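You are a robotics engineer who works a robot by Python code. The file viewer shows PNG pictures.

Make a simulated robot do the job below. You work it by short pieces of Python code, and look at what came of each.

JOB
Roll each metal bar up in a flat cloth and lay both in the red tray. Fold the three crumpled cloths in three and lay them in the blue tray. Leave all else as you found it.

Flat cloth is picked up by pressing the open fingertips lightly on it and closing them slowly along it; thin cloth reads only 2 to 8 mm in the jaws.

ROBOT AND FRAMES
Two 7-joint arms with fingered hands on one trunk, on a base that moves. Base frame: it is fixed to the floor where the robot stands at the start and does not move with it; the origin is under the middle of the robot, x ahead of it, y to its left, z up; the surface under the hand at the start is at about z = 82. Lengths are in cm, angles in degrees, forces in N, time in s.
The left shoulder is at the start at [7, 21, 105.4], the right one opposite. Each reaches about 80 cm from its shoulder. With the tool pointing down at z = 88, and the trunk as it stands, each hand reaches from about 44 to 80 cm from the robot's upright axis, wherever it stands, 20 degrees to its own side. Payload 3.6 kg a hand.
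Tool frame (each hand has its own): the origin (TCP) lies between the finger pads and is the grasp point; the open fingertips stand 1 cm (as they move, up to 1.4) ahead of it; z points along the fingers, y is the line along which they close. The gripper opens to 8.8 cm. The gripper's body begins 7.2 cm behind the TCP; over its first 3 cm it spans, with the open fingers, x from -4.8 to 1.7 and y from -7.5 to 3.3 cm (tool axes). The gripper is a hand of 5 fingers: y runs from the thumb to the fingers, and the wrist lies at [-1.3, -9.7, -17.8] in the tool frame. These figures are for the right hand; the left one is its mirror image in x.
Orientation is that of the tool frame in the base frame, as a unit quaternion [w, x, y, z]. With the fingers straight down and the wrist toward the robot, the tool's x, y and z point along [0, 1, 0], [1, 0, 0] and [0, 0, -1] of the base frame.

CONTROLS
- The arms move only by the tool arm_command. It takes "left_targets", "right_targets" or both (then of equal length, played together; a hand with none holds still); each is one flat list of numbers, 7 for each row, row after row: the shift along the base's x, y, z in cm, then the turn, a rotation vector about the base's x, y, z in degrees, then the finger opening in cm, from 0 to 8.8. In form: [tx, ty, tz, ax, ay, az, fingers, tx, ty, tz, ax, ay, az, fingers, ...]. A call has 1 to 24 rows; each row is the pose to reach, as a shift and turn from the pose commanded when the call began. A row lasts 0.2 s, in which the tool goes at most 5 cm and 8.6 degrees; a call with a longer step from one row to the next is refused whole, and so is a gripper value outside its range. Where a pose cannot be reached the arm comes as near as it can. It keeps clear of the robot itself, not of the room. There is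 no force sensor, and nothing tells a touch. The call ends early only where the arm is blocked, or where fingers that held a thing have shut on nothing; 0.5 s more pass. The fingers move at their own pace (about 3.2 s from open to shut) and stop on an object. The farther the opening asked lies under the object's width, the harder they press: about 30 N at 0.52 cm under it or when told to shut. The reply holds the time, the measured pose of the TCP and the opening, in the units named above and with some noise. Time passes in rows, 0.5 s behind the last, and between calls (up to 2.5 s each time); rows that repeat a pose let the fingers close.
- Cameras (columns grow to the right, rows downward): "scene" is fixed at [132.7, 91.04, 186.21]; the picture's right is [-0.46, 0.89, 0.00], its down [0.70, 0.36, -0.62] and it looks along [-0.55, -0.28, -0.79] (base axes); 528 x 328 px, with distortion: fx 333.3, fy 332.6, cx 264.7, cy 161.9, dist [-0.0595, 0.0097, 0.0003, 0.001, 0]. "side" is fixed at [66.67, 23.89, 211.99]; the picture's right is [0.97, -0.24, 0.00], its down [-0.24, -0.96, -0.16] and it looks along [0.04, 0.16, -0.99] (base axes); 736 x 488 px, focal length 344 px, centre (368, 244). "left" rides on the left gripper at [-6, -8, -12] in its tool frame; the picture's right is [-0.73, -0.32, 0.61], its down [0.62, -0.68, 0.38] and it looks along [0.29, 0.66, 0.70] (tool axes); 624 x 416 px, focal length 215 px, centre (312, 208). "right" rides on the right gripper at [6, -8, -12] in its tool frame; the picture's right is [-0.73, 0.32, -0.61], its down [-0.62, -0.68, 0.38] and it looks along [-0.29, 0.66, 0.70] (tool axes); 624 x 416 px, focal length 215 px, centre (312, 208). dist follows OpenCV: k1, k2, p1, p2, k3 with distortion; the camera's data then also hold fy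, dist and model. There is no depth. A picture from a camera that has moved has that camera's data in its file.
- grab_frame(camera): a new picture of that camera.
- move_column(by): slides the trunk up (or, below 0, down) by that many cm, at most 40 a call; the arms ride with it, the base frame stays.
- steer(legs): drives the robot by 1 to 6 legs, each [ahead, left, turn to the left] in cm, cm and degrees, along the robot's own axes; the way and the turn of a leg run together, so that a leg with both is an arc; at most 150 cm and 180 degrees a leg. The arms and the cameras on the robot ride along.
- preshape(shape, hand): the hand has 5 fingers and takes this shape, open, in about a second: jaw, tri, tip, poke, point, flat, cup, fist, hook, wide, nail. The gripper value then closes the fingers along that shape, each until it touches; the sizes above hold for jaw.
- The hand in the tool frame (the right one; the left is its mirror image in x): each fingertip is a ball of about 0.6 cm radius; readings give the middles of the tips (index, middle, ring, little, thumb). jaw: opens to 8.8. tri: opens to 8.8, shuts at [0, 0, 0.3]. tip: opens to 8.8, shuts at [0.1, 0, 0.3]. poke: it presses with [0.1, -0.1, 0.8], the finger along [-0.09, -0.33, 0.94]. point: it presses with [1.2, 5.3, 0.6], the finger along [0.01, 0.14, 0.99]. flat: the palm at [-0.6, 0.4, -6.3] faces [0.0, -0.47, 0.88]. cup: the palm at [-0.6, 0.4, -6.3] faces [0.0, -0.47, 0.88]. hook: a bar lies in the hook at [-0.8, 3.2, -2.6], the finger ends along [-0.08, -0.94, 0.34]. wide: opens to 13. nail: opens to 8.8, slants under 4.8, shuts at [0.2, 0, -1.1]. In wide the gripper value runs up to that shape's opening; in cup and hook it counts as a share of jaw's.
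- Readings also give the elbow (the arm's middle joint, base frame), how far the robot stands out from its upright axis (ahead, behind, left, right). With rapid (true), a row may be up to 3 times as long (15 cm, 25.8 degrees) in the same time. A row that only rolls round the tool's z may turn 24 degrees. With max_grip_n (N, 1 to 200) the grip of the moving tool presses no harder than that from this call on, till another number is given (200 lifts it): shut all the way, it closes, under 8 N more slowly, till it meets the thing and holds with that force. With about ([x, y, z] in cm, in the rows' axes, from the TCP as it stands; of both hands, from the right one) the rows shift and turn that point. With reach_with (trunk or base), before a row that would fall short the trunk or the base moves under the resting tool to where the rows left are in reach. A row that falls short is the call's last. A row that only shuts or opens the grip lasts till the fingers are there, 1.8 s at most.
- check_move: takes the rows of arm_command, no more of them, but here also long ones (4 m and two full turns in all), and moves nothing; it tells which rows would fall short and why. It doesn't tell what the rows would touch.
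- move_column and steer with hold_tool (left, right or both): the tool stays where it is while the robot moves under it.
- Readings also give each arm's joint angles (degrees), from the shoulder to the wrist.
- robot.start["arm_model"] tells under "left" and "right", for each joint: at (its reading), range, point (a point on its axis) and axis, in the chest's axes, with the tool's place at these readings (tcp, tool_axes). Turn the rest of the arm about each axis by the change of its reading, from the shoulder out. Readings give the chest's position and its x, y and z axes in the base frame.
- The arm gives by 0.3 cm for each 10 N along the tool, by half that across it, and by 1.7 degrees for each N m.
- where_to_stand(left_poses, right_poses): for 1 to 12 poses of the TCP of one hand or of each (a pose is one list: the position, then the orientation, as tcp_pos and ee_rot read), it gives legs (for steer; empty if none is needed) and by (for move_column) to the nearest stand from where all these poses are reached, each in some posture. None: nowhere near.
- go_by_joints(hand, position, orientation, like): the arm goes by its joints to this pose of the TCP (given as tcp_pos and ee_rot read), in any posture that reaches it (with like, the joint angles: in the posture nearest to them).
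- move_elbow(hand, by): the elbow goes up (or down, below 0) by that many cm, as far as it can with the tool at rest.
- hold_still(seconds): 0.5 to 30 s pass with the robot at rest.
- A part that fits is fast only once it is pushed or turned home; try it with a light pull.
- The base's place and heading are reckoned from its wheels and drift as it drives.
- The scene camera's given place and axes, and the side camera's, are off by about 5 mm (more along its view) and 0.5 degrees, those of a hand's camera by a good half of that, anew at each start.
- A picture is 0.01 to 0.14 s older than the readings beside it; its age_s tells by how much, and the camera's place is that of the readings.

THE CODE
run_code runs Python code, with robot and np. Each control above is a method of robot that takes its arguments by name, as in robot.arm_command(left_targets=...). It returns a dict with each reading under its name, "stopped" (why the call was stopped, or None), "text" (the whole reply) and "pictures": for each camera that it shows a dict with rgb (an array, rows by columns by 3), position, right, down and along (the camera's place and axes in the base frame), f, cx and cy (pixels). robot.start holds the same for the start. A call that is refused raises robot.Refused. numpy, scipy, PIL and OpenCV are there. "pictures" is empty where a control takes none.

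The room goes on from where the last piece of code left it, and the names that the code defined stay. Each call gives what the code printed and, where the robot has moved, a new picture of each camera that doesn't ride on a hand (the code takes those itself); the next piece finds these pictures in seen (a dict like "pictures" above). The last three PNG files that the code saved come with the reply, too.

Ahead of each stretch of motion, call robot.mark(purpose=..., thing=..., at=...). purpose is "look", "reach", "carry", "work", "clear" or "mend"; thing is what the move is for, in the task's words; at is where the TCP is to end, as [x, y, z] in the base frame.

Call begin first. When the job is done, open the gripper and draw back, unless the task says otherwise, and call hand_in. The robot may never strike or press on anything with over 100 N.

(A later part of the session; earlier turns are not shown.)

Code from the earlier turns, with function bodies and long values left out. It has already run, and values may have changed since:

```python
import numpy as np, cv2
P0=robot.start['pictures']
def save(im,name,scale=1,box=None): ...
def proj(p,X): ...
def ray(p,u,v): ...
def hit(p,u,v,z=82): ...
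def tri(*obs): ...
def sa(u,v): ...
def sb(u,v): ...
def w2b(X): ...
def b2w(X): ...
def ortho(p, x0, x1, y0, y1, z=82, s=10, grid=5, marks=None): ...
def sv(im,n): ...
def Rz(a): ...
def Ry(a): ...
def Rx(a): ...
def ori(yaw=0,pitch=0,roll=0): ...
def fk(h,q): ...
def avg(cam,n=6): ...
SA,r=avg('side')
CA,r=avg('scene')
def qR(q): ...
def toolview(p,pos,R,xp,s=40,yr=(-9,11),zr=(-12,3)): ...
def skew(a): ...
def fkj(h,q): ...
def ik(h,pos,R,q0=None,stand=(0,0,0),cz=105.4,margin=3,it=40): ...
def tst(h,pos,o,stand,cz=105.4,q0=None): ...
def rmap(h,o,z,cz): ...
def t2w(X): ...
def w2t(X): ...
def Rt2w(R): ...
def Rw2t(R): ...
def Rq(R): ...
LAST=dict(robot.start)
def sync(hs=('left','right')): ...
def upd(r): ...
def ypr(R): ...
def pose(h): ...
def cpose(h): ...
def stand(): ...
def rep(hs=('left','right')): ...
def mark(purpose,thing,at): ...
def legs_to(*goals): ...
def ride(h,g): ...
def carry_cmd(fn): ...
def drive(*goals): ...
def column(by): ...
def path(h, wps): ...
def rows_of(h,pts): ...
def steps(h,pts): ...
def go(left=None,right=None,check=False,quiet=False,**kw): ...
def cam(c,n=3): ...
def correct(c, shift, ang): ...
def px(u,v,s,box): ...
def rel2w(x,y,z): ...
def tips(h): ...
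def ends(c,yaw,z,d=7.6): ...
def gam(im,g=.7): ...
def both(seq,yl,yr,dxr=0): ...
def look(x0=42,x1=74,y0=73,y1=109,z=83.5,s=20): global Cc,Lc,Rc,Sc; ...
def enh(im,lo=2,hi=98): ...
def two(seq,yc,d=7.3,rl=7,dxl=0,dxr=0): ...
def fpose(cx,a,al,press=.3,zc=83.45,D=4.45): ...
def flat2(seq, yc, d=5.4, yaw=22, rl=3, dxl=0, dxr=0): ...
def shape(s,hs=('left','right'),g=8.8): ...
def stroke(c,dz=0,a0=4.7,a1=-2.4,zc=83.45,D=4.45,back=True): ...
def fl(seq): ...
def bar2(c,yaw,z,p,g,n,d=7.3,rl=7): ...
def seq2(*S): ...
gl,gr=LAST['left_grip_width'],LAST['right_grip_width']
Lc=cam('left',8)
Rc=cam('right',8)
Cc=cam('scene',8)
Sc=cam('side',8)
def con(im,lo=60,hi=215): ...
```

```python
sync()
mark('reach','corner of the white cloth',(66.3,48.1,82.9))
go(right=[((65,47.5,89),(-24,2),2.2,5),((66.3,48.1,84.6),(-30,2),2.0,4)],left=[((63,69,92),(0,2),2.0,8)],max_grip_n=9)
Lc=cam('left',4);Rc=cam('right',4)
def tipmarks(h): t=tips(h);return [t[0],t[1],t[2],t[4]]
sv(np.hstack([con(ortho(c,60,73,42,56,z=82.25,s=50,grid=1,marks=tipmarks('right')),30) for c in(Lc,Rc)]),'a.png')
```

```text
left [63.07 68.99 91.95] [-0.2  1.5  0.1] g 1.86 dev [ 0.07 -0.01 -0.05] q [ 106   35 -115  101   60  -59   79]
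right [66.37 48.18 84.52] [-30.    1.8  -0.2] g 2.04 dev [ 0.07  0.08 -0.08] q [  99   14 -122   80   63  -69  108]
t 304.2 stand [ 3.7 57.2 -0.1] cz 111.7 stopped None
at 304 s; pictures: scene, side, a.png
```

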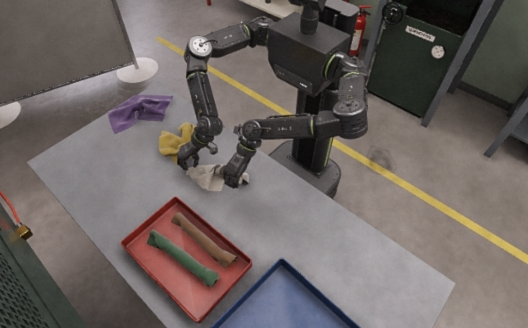

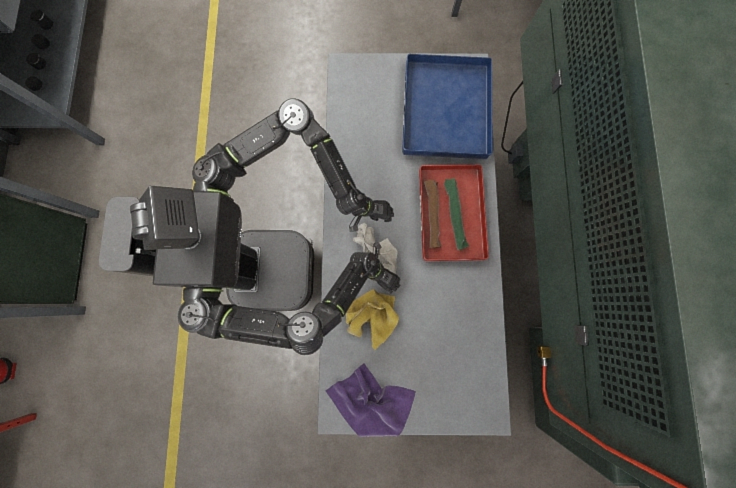

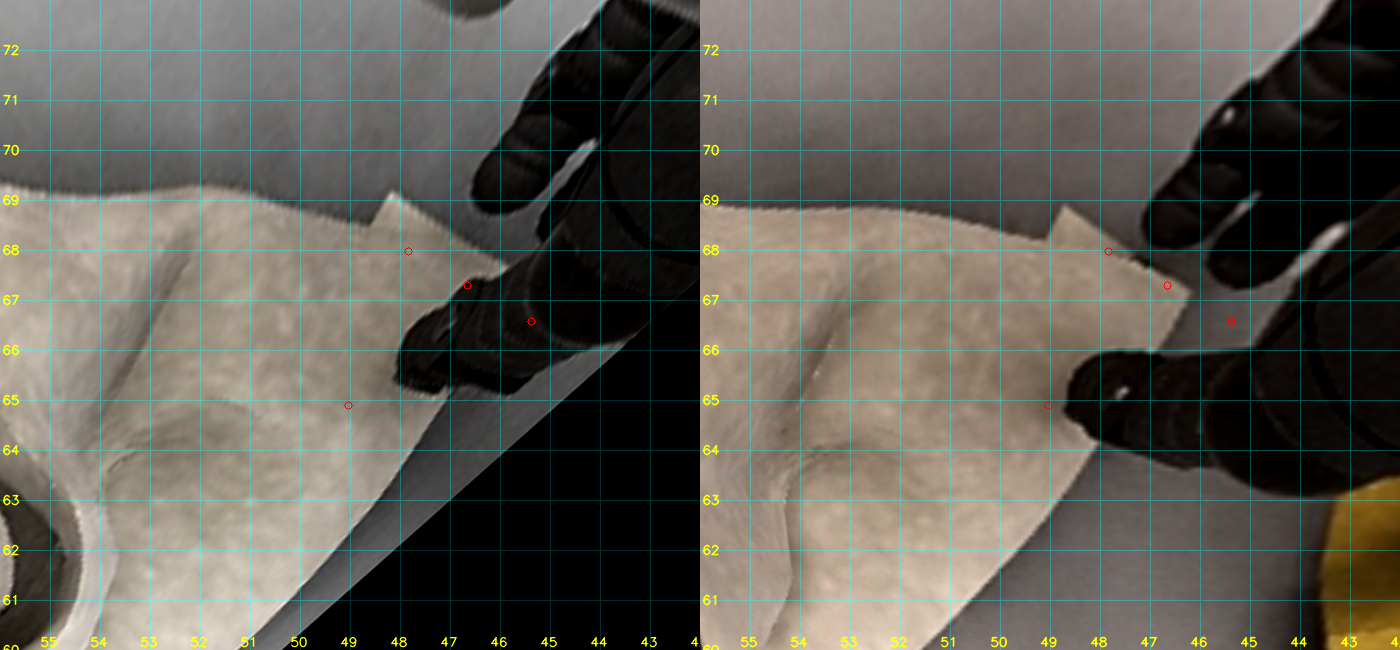

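```python
def crop(c,X,r=60,s=7):
    u,v=proj(c,w2b(X)).round().astype(int);im=cv2.copyMakeBorder(c['rgb'],r,r,r,r,cv2.BORDER_CONSTANT)
    u=int(np.clip(u,0,c['rgb'].shape[1]));v=int(np.clip(v,0,c['rgb'].shape[0]))
    return cv2.resize(im[v:v+2*r,u:u+2*r],None,fx=s,fy=s,interpolation=cv2.INTER_CUBIC)
Lc=cam('left',10);Rc=cam('right',10)
sv(np.hstack([con(crop(Lc,[66.5,50,82.5],55),70,210),con(crop(Rc,[66.5,50,82.5],55),70,210)]),'a.png')
save(np.hstack([Lc['rgb'],Rc['rgb']]),'b.png',1.3)
sv(con(crop(P0['left'],[66.5,50,82.5],40,9),70,210),'c.png')
```

```text
at 304 s; pictures: a.png, b.png, c.png
```

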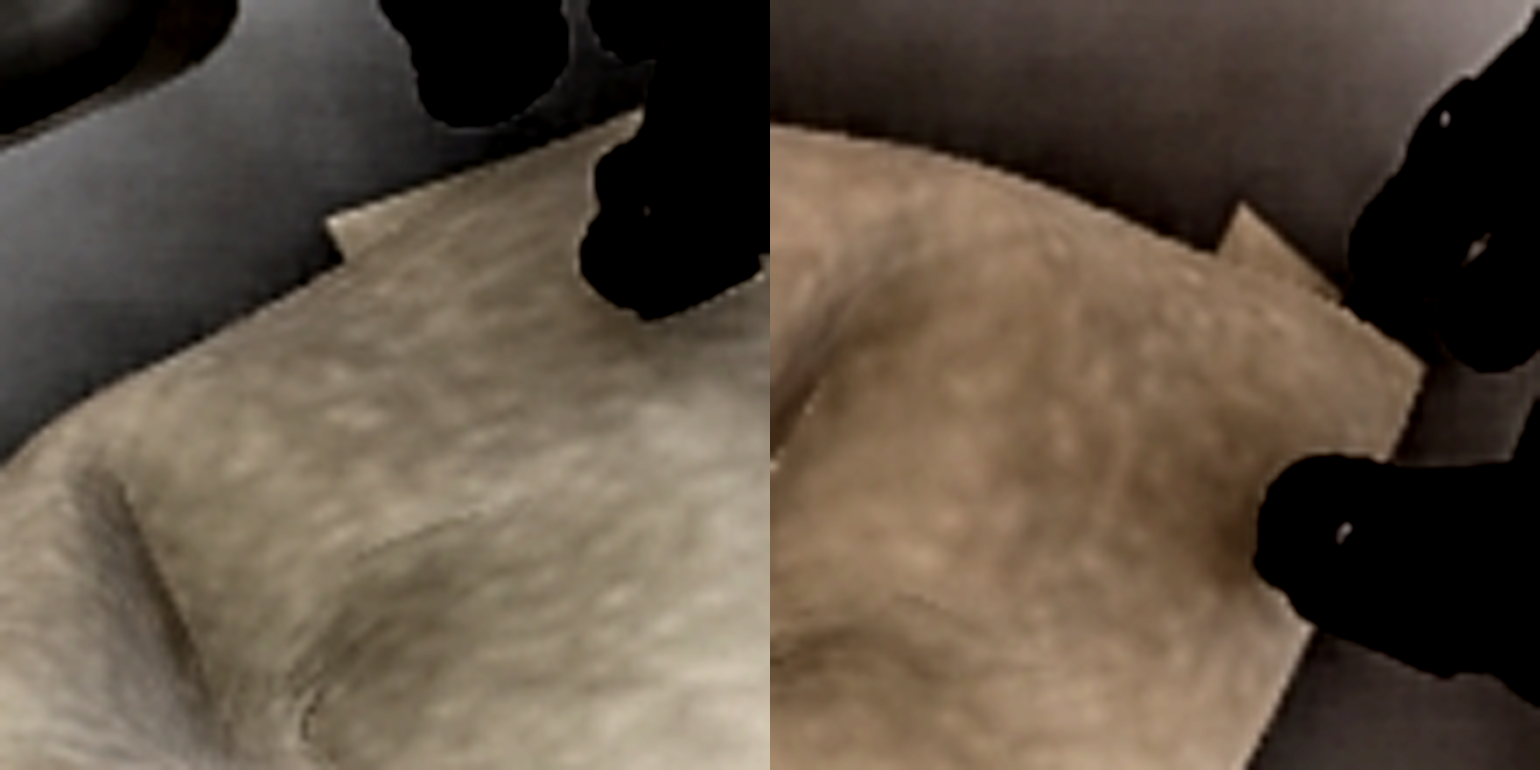

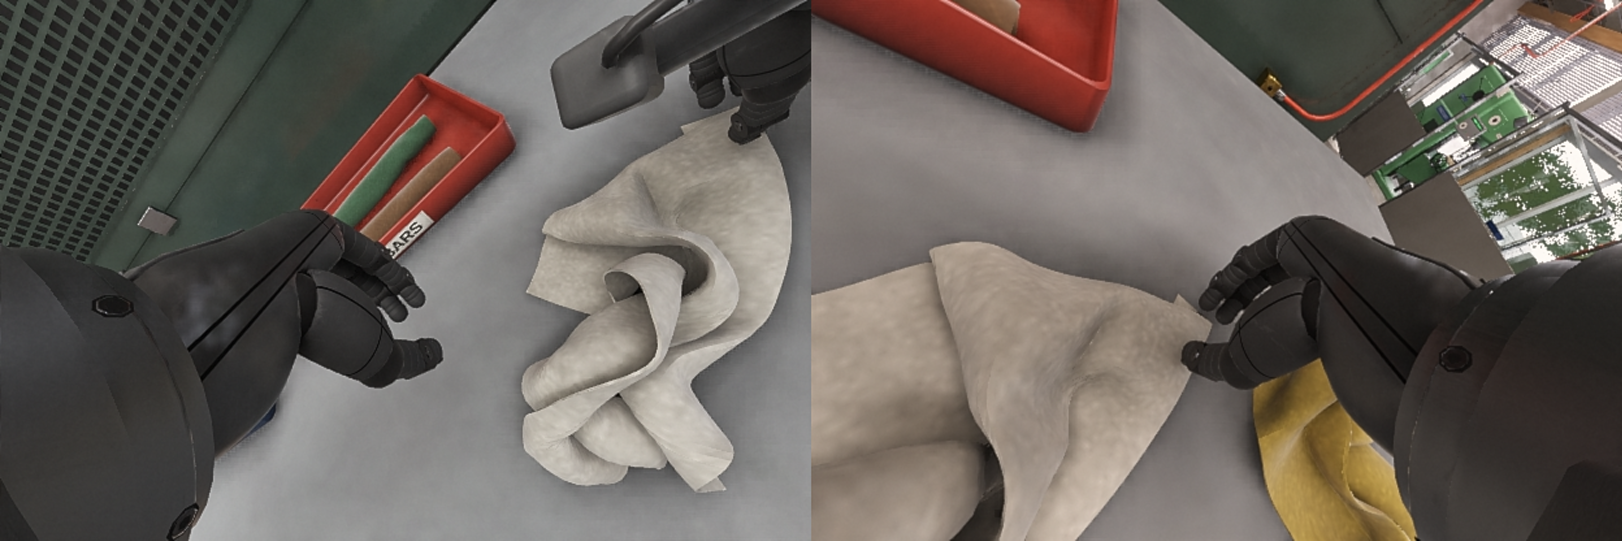

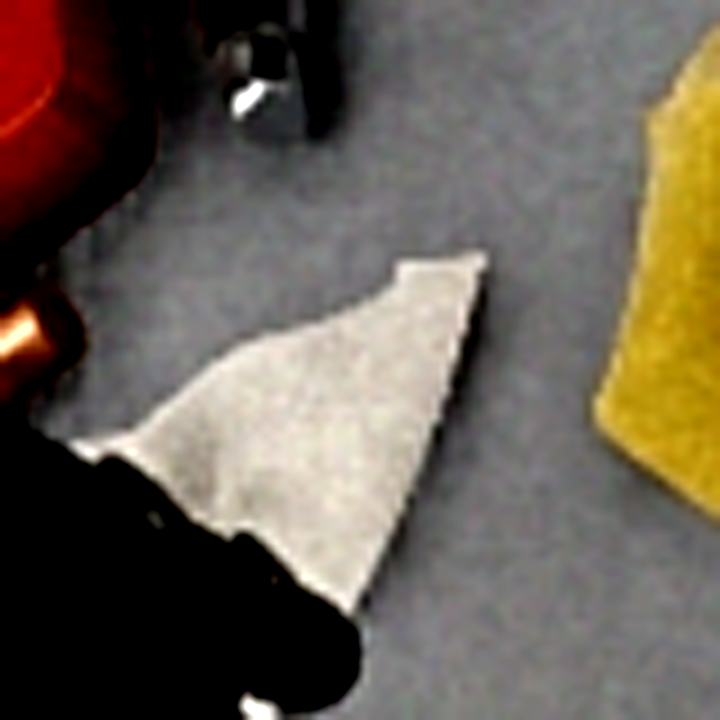

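```python
go(right=[((66.1,48.2,82.95),(-30,1),2.0,4)],quiet=True);rep(['right'])
go(right=[(None,None,0,6),(None,None,0,3)],quiet=True);print(LAST['right_grip_width'],LAST['right_fingertips'])
mark('reach','second corner of the white cloth',(64.4,61.6,82.9))
go(right=[((66.1,48,85),(-24,1),0,3),((66,46.5,86),(10,1,6),0,7)],left=[((63,69,92),None,None,3),((64.2,63,88),(12,2),2.0,7),((64.4,61.7,85),(20,2),2.0,3)],max_grip_n=9)
Lc=cam('left',4);Rc=cam('right',4)
sv(np.hstack([con(ortho(c,57,72,53,69,z=82.25,s=45,grid=1,marks=tipmarks('left')),30) for c in(Lc,Rc)]),'a.png')
save(np.hstack([Lc['rgb'],Rc['rgb']]),'b.png',1.3)
```

```text
right [66.18 48.28 83.17] [-30.    1.2   0.1] g 2.06 dev [0.08 0.08 0.22] q [  97   14 -122   79   62  -68  108]
t 305.6 stand [ 3.7 57.2 -0.1] cz 111.71 stopped None
0.0 [[0.57, 0.44, 0.37], [-1.06, 0.22, 0.4], [-2.34, -0.2, 0.0], [-3.62, -0.02, -1.04], [-0.14, -0.17, 0.32]]
left [64.49 61.68 84.93] [20.1  2.1  0.2] g 1.87 dev [ 0.09 -0.02 -0.07] q [  96   14 -116   85   57  -71  104]
right [66.1  46.55 85.9 ] [9.8 1.3 5.9] g 0.0 dev [ 0.1   0.05 -0.1 ] q [ 102   30 -123   88   65  -36   70]
t 313.5 stand [ 3.7 57.2 -0.1] cz 111.68 stopped None
at 313 s; pictures: scene, side, a.png, b.png
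```

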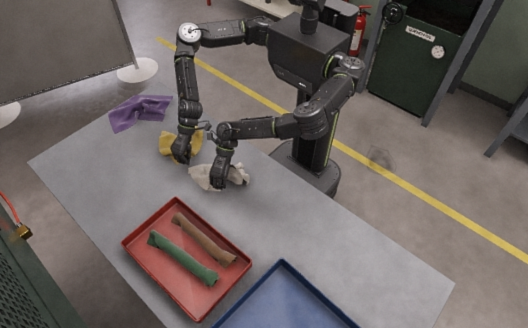

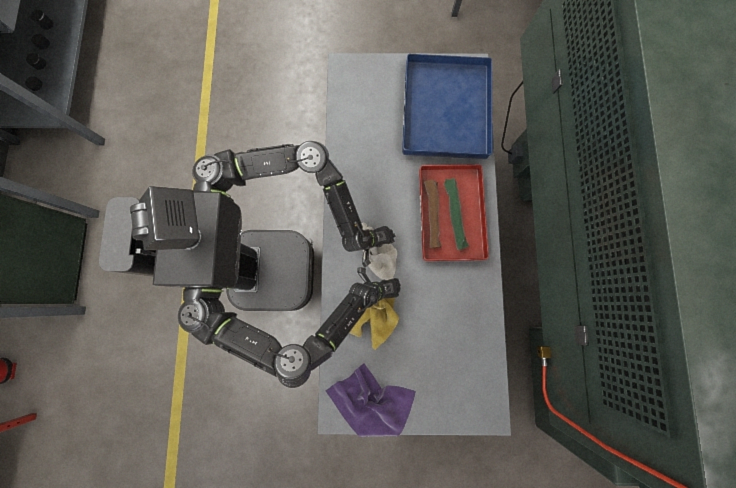

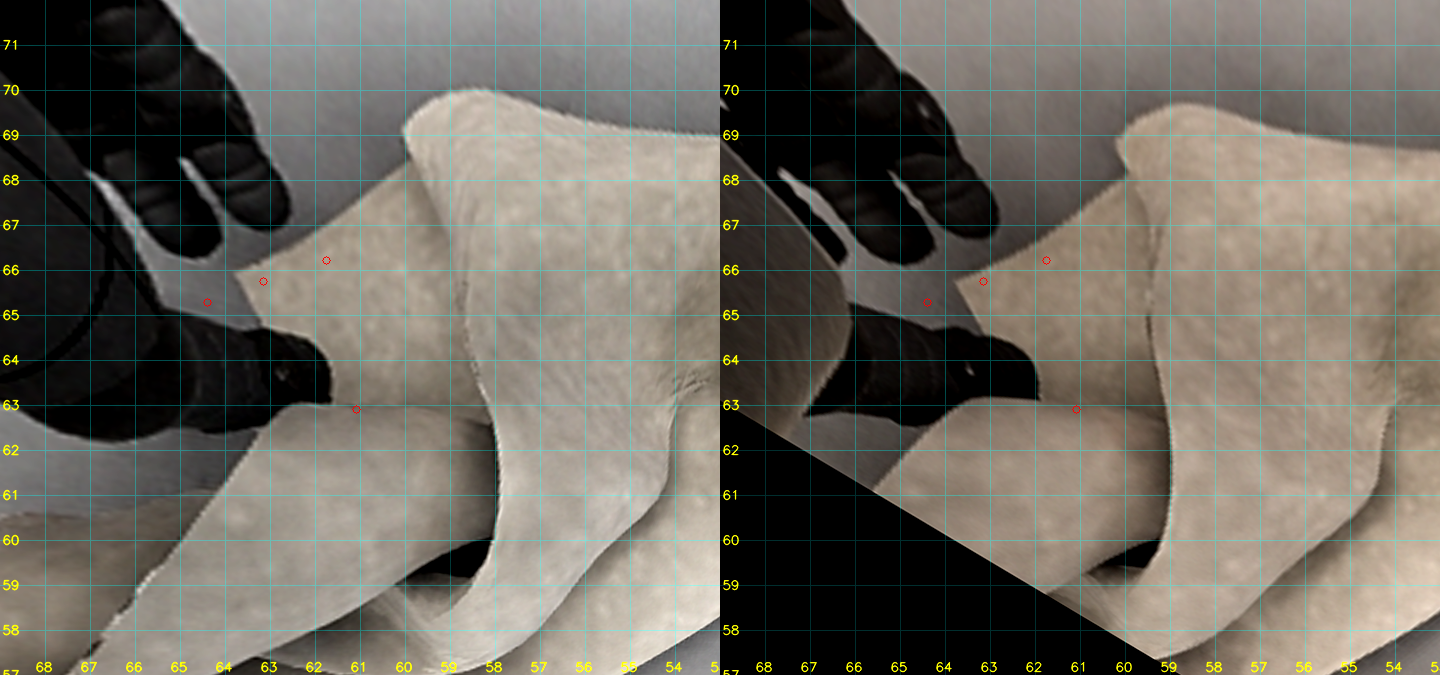

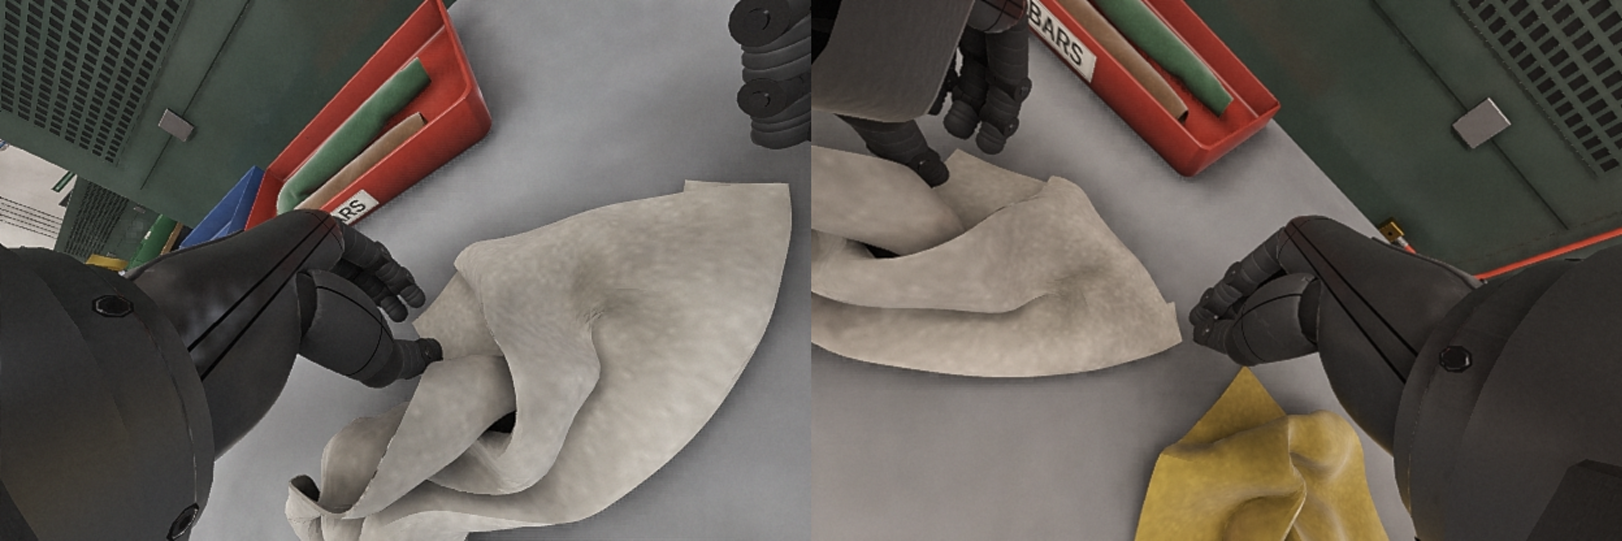

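```python
mark('mend','corner of the white cloth',(66.9,47.6,82.8))
go(right=[((66.7,47.4,85.3),(50,1,0),2.5,7)],left=[((64.3,61.65,84.6),(20,1),2.3,7)])
Lc=cam('left',4);Rc=cam('right',4)
sv(np.hstack([con(ortho(c,60,73,42,56,z=82.25,s=50,grid=1,marks=tipmarks('right')),30) for c in(Lc,Rc)]),'a.png')
```

```text
left [64.34 61.64 84.55] [20.1  1.1 -0.1] g 2.15 dev [ 0.04 -0.01 -0.05] q [  96   15 -116   85   57  -70  103]
right [66.81 47.42 85.24] [50.   1.2 -0. ] g 2.44 dev [ 0.11  0.02 -0.06] q [  92   31 -110   74  106  -34  -14]
t 315.5 stand [ 3.7 57.2 -0.1] cz 111.73 stopped None
at 316 s; pictures: scene, side, a.png
```

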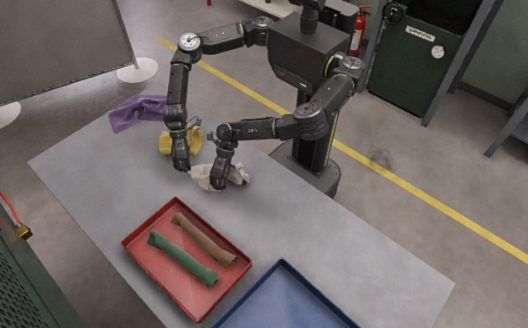

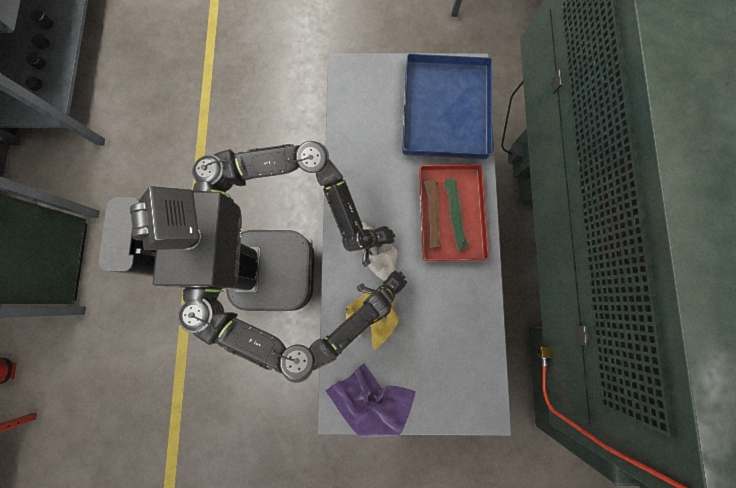

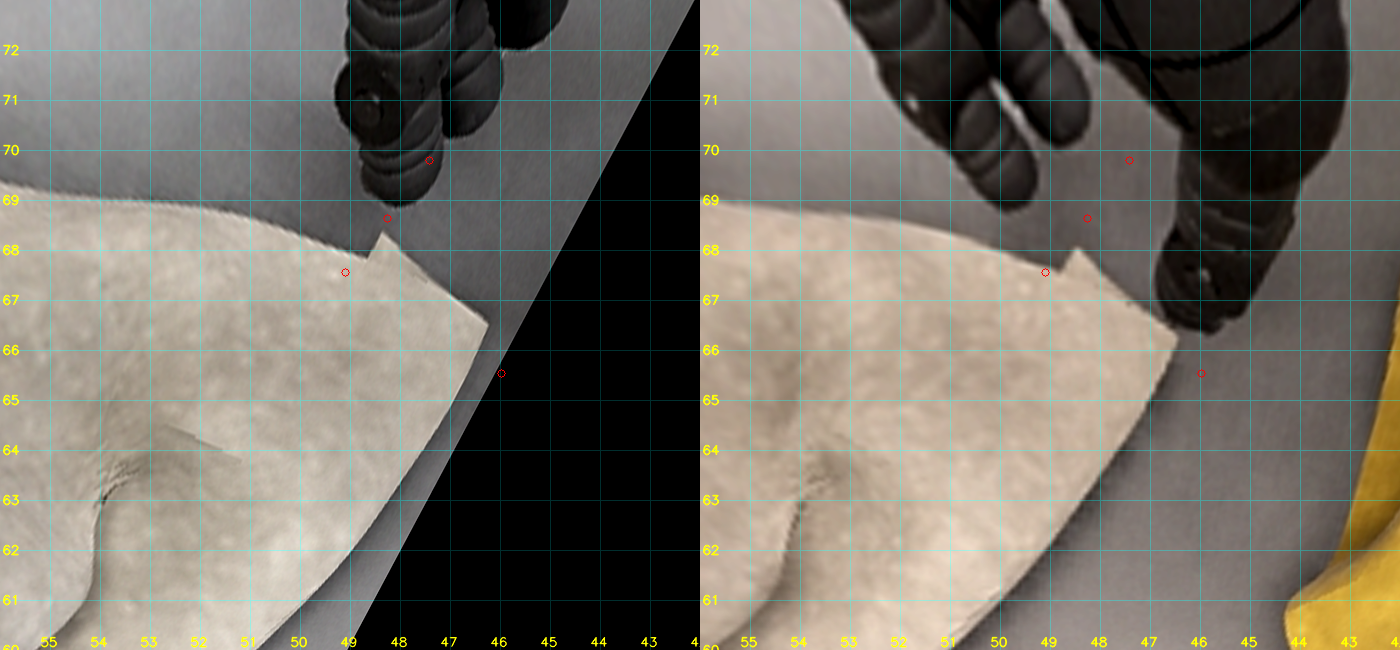

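```python
mark('reach','corners of the white cloth',(64.3,61.65,82.8))
go(right=[((65.9,47.95,84.3),None,2.5,2),((65.9,47.95,82.8),(50,2.5,0),2.5,3)],left=[((64.3,61.65,84.3),None,2.3,2),((64.3,61.65,82.8),None,2.3,3)],max_grip_n=12);print(tips('left').round(2),tips('right').round(2))
go(left=[(None,None,0,7),(None,None,0,2)],right=[(None,None,0,7),(None,None,0,2)]);print(LAST['left_fingertips'],LAST['right_fingertips'])
mark('work','white cloth',(64.5,63,87))
go(left=[((64.5,62.3,86),None,0,5)],right=[((65.9,47.3,86),None,0,5)]);print(LAST['left_fingertips'],LAST['right_fingertips'])
look(48,76,40,74,z=83,s=22)
```

```text
left [64.33 61.63 83.11] [20.1  1.1 -0.2] g 2.21 dev [ 0.03 -0.02  0.31] q [  94   14 -116   83   56  -69  104]
right [65.96 47.99 83.08] [49.8  2.6 -0.2] g 2.49 dev [0.06 0.04 0.28] q [  90   31 -111   76  103  -30  -12]
t 317.1 stand [ 3.7 57.2 -0.1] cz 111.76 stopped None
[[66.11 61.74 82.74]
 [65.69 63.08 82.83]
 [65.18 64.41 83.14]
 [64.88 65.49 84.2 ]
 [62.66 61.05 82.84]] [[66.72 49.65 82.76]
 [67.8  48.82 82.8 ]
 [68.94 47.97 83.18]
 [70.02 47.22 84.21]
 [64.68 46.55 82.78]]
left [64.38 61.69 83.05] [20.1  1.2 -0.1] g 0.0 dev [0.08 0.04 0.25] q [  94   14 -116   83   56  -69  104]
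right [66.   48.07 83.07] [49.9  2.7 -0.2] g 0.75 dev [0.1  0.12 0.27] q [  90   31 -111   76  103  -30  -12]
t 321.0 stand [ 3.7 57.2 -0.1] cz 111.74 stopped None
[[-0.8, 0.07, 0.28], [0.77, -0.09, 0.28], [2.27, -0.18, 0.0], [3.6, 0.01, -1.05], [-0.06, 0.38, 0.15]] [[0.61, 0.94, 0.27], [-1.03, 0.88, 0.34], [-2.33, 0.34, 0.02], [-3.58, 0.59, -0.93], [0.03, -0.45, 0.05]]
left [64.59 62.3  86.01] [20.1  1.1 -0.2] g 0.0 dev [ 0.09 -0.    0.01] q [  98   16 -115   86   59  -70  102]
right [65.94 47.31 85.94] [49.9  2.5 -0.1] g 0.49 dev [ 0.04  0.01 -0.06] q [  94   33 -112   78  105  -32  -12]
t 322.6 stand [ 3.7 57.2 -0.1] cz 111.65 stopped None
[[-0.67, 0.13, 0.26], [1.04, -0.02, 0.22], [2.28, 0.19, -0.01], [3.58, 0.42, -1.03], [0.11, 0.11, 0.02]] [[0.58, 0.82, 0.35], [-0.97, 0.47, 0.18], [-2.29, 0.29, 0.03], [-3.66, 0.54, -1.07], [0.09, -0.29, -0.06]]
at 323 s; pictures: scene, side, b.png, c.png
```

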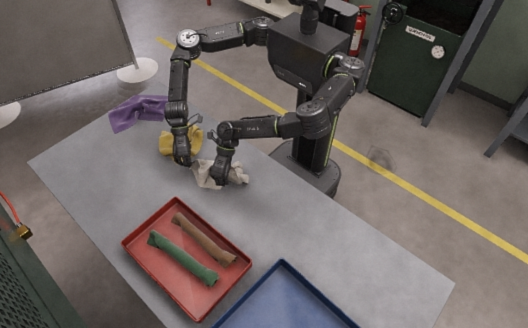

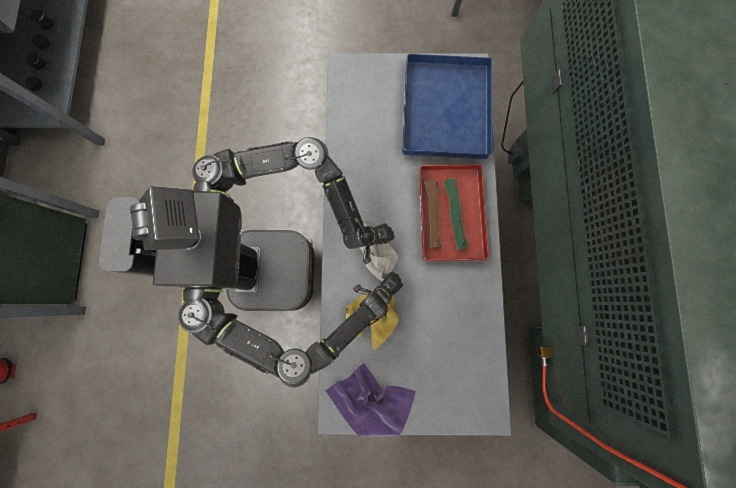

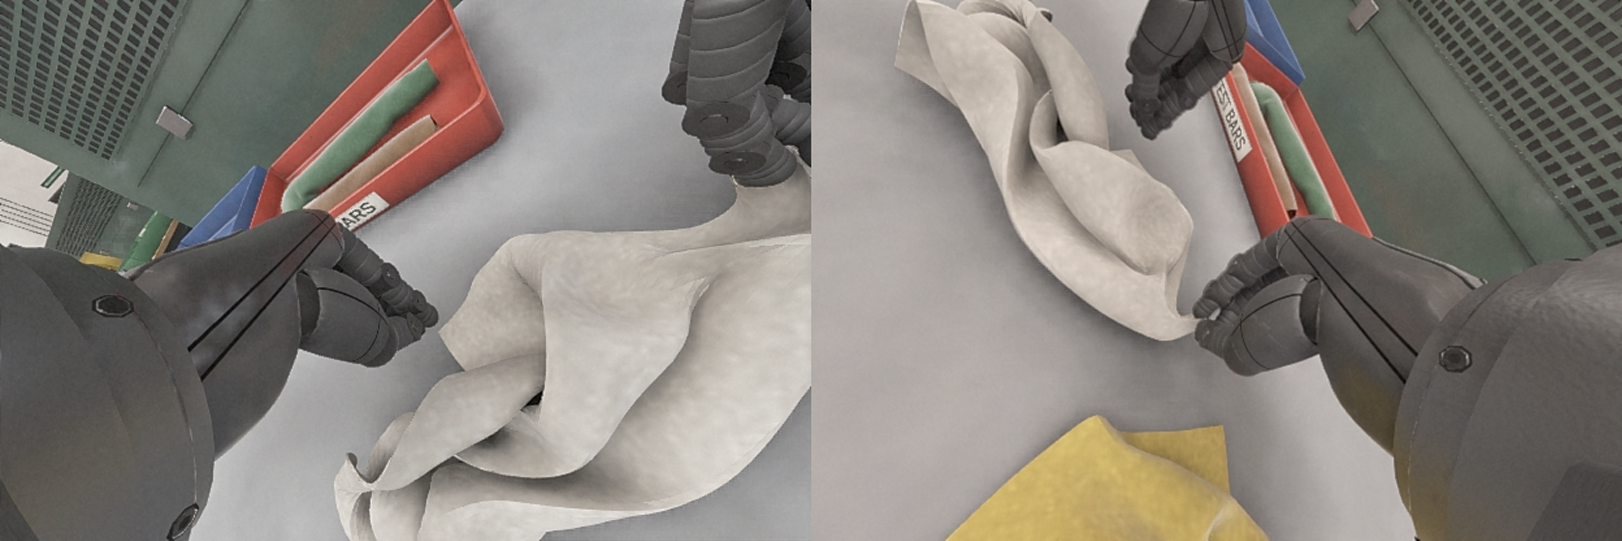

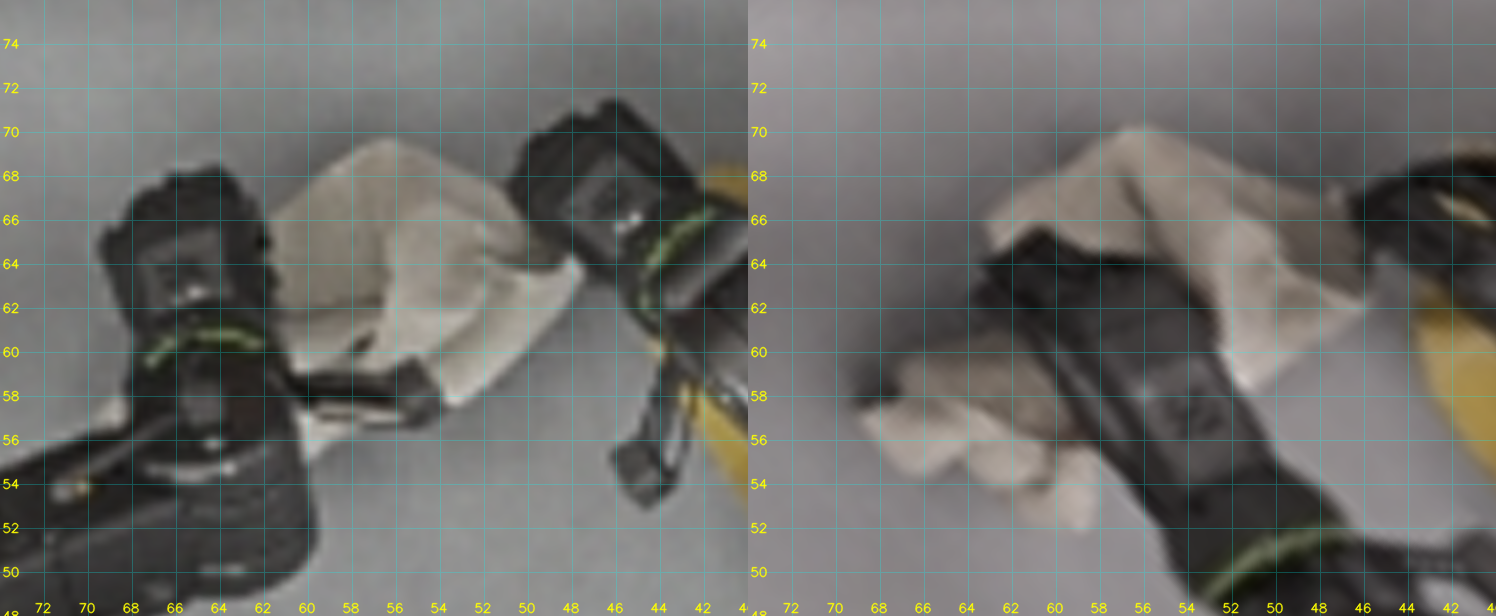

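```python
rep()
import inspect
look(48,78,40,75,82.3,22)
```

```text
left [64.59 62.3  86.01] [20.1  1.1 -0.2] g 0.0 dev [ 0.09 -0.    0.01] q [  98   16 -115   86   59  -70  102]
right [65.94 47.31 85.94] [49.9  2.5 -0.1] g 0.49 dev [ 0.04  0.01 -0.06] q [  94   33 -112   78  105  -32  -12]
t 322.6 stand [ 3.7 57.2 -0.1] cz 111.65 stopped None
at 323 s; pictures: b.png, c.png
```

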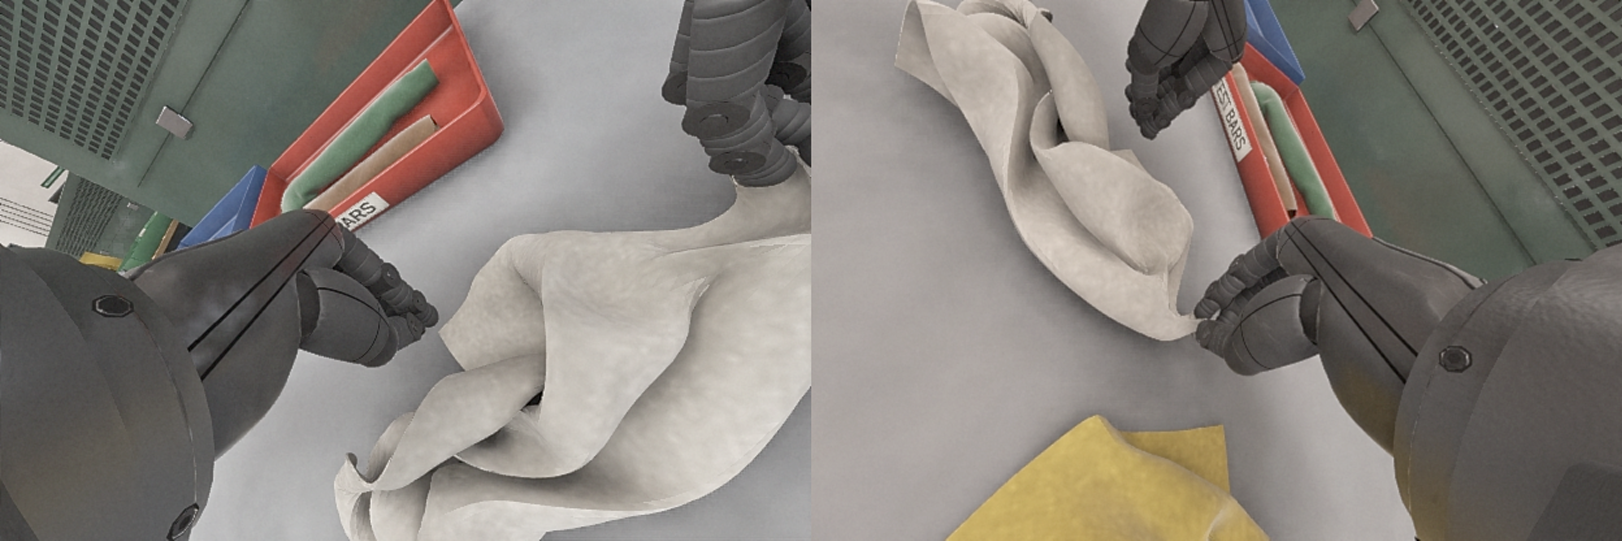

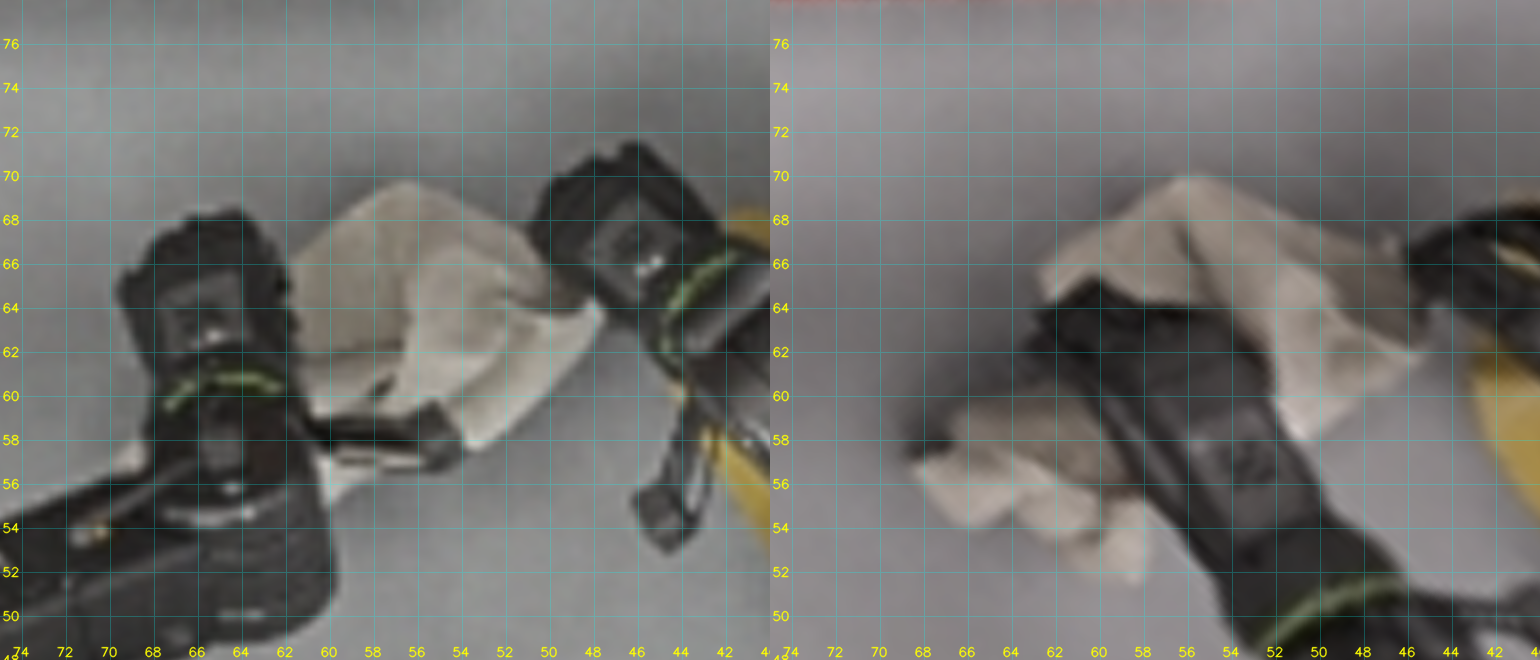

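```python
a=ortho(Lc,54,74,50,72,z=82.2,s=32,grid=2,marks=tipmarks('left'));b=ortho(Rc,54,74,50,72,z=82.2,s=32,grid=2)
sv(np.hstack([con(a),con(b)]),'a.png')
sv(np.hstack([crop(Lc,[65.5,60.5,82.2],70,5),crop(Rc,[65.5,60.5,82.2],70,5)]),'d.png')
print(tips('left'));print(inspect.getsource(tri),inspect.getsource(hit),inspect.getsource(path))
```

```text
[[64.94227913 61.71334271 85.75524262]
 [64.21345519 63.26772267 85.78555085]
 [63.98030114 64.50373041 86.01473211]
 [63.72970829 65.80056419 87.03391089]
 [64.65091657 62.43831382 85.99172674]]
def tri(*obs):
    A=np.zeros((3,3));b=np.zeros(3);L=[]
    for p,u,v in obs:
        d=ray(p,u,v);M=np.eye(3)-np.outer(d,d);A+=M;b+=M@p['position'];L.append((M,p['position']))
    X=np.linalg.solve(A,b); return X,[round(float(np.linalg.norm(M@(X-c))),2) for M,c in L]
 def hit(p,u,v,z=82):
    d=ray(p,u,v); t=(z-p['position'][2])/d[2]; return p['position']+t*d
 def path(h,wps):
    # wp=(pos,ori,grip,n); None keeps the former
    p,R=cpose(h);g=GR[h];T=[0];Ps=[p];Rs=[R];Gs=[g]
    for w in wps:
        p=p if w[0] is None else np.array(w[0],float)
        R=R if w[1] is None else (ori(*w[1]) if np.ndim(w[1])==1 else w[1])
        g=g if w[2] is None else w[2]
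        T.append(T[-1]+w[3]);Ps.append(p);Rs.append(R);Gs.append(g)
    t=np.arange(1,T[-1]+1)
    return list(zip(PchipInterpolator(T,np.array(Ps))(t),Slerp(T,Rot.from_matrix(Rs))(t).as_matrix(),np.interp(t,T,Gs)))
at 323 s; pictures: a.png, d.png
```

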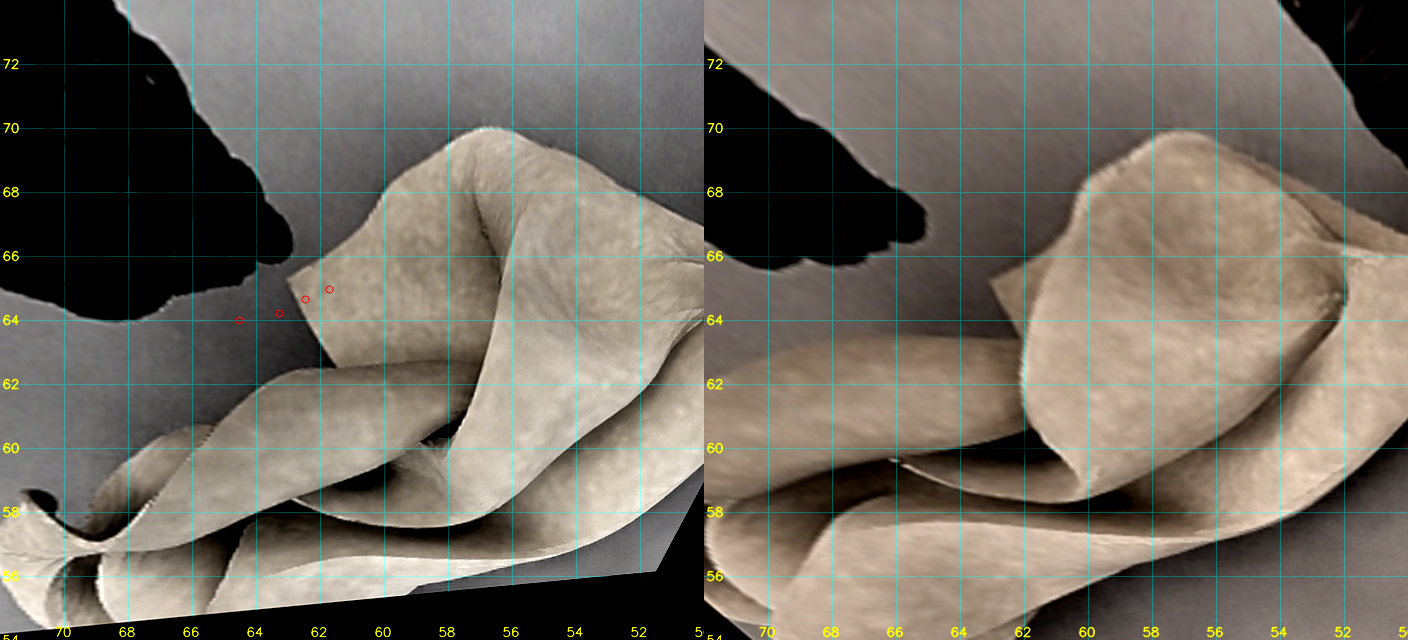

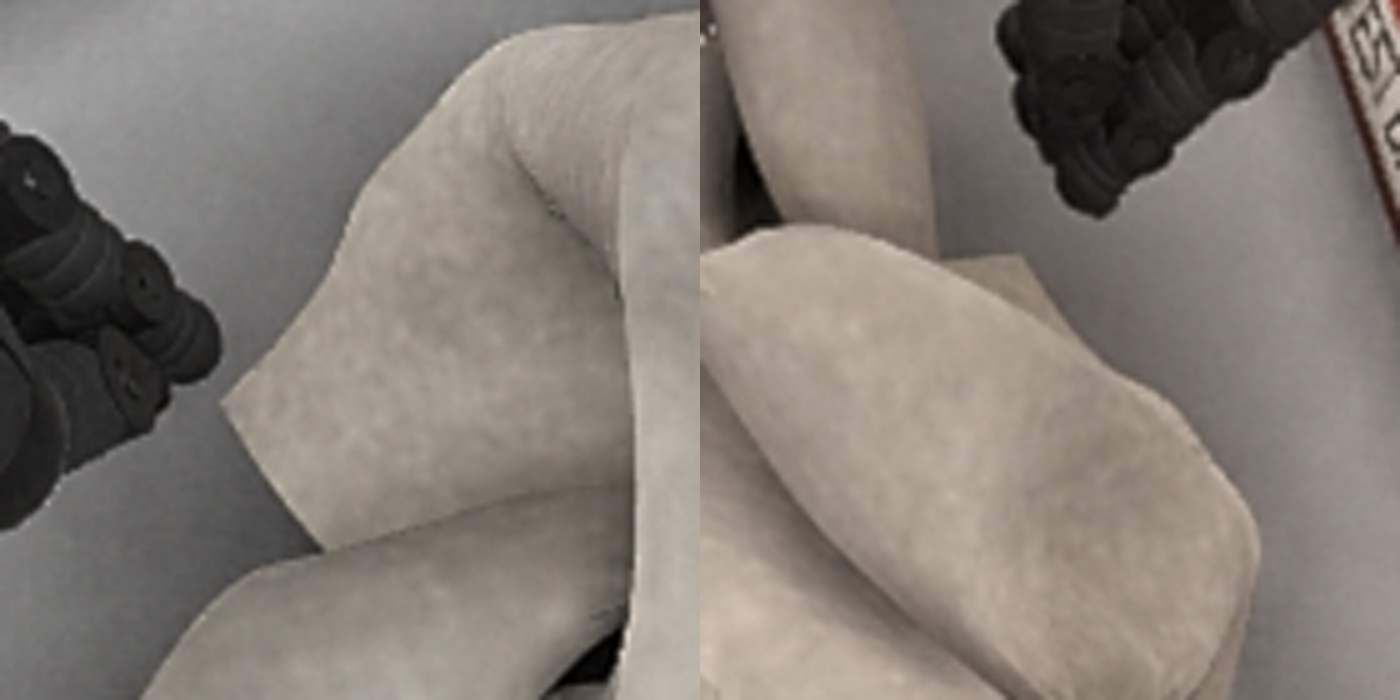

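```python
mark('mend','white crumpled cloth, second corner',[64.7,60.3,82.85])
go(left=[((64.9,60.6,85.0),(6,2),3.0,4),((64.7,60.3,82.85),(4,2),3.0,3)])
Lc=cam('left');Rc=cam('right')
a=ortho(Lc,54,74,50,72,z=82.2,s=32,grid=2,marks=tipmarks('left'))
sv(np.hstack([con(a)]),'a.png');save(gam(np.hstack([Lc['rgb'],Rc['rgb']])),'b.png',1.3);print(tips('left').round(2))
```

```text
left [64.75 60.27 83.11] [ 4.2  1.7 -0.1] g 2.92 dev [ 0.05 -0.03  0.26] q [  95   16 -117   85   54  -59   92]
right [65.88 47.3  85.95] [49.9  2.5 -0.1] g 0.37 dev [-0.02  0.   -0.05] q [  94   33 -112   78  105  -32  -12]
t 325.1 stand [ 3.7 57.2 -0.1] cz 111.64 stopped None
[[66.92 59.96 82.79]
 [66.75 61.34 82.88]
 [66.69 62.66 83.18]
 [66.72 64.02 84.23]
 [62.65 60.34 82.88]]
at 325 s; pictures: scene, side, a.png, b.png
```

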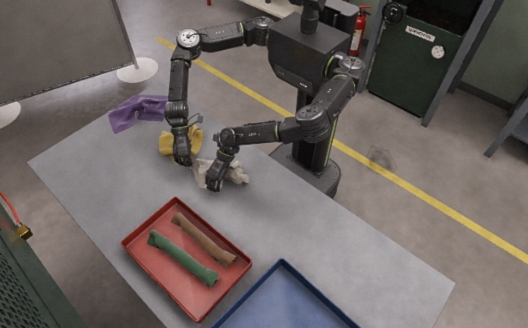

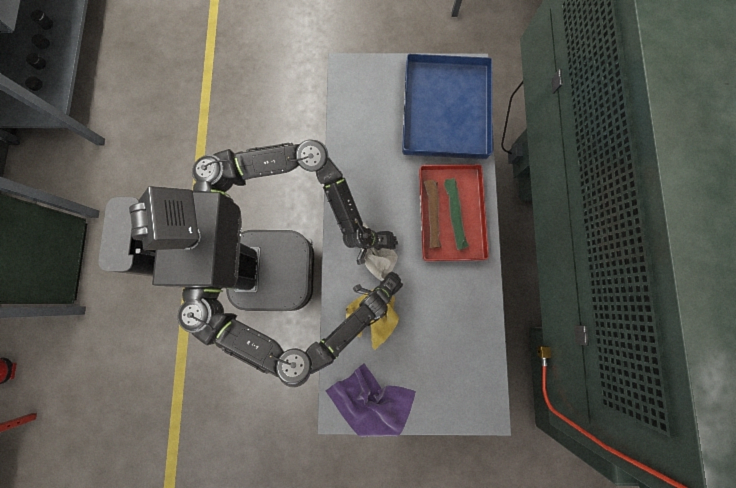

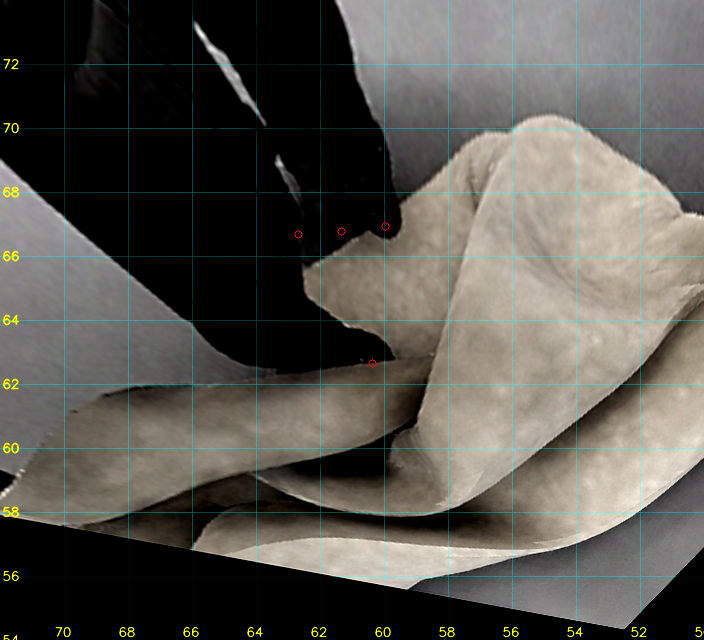

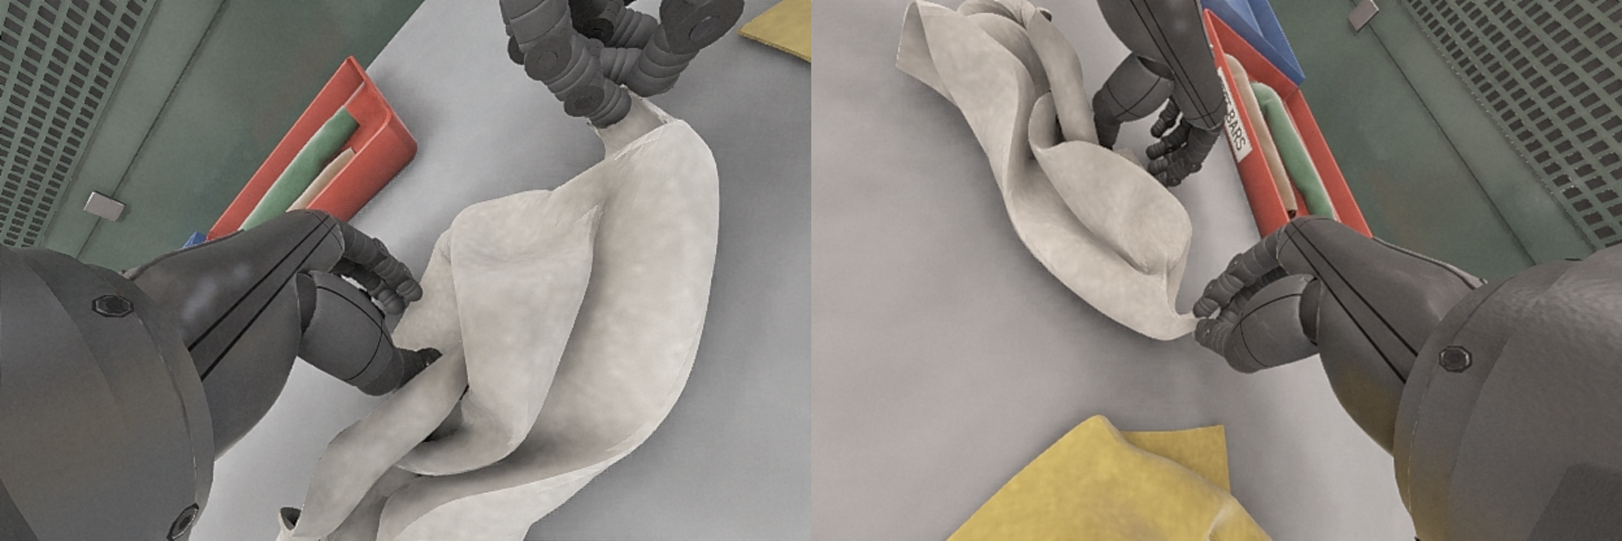

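```python
mark('reach','white crumpled cloth, second corner',[64.9,60.3,86])
go(left=[((64.9,60.3,82.85),None,0,8),(None,None,0,2)],max_grip_n=12)
go(left=[((65.3,61.0,86.5),None,0,4)])
Lc=cam('left');Rc=cam('right');save(gam(np.hstack([Lc['rgb'],Rc['rgb']])),'b.png',1.3);print(tips('left').round(2))
```

```text
left [64.95 60.3  83.07] [ 4.2  1.8 -0. ] g 0.0 dev [ 0.05 -0.    0.22] q [  95   16 -117   85   54  -58   92]
right [65.92 47.34 85.97] [49.9  2.5 -0.1] g 0.37 dev [ 0.02  0.04 -0.03] q [  94   33 -112   78  105  -32  -12]
t 329.5 stand [ 3.7 57.2 -0.1] cz 111.63 stopped None
left [65.34 61.03 86.43] [ 4.2  1.8 -0. ] g 0.0 dev [ 0.04  0.03 -0.07] q [  98   18 -115   87   57  -60   89]
right [65.96 47.33 85.96] [49.9  2.5 -0.1] g 0.37 dev [ 0.06  0.03 -0.04] q [  94   33 -112   78  105  -32  -12]
t 330.9 stand [ 3.7 57.2 -0.1] cz 111.63 stopped None
[[65.72 60.46 86.06]
 [65.58 61.87 86.15]
 [65.42 63.32 86.33]
 [65.41 64.53 87.47]
 [64.98 61.08 86.11]]
at 332 s; pictures: scene, side, b.png
```

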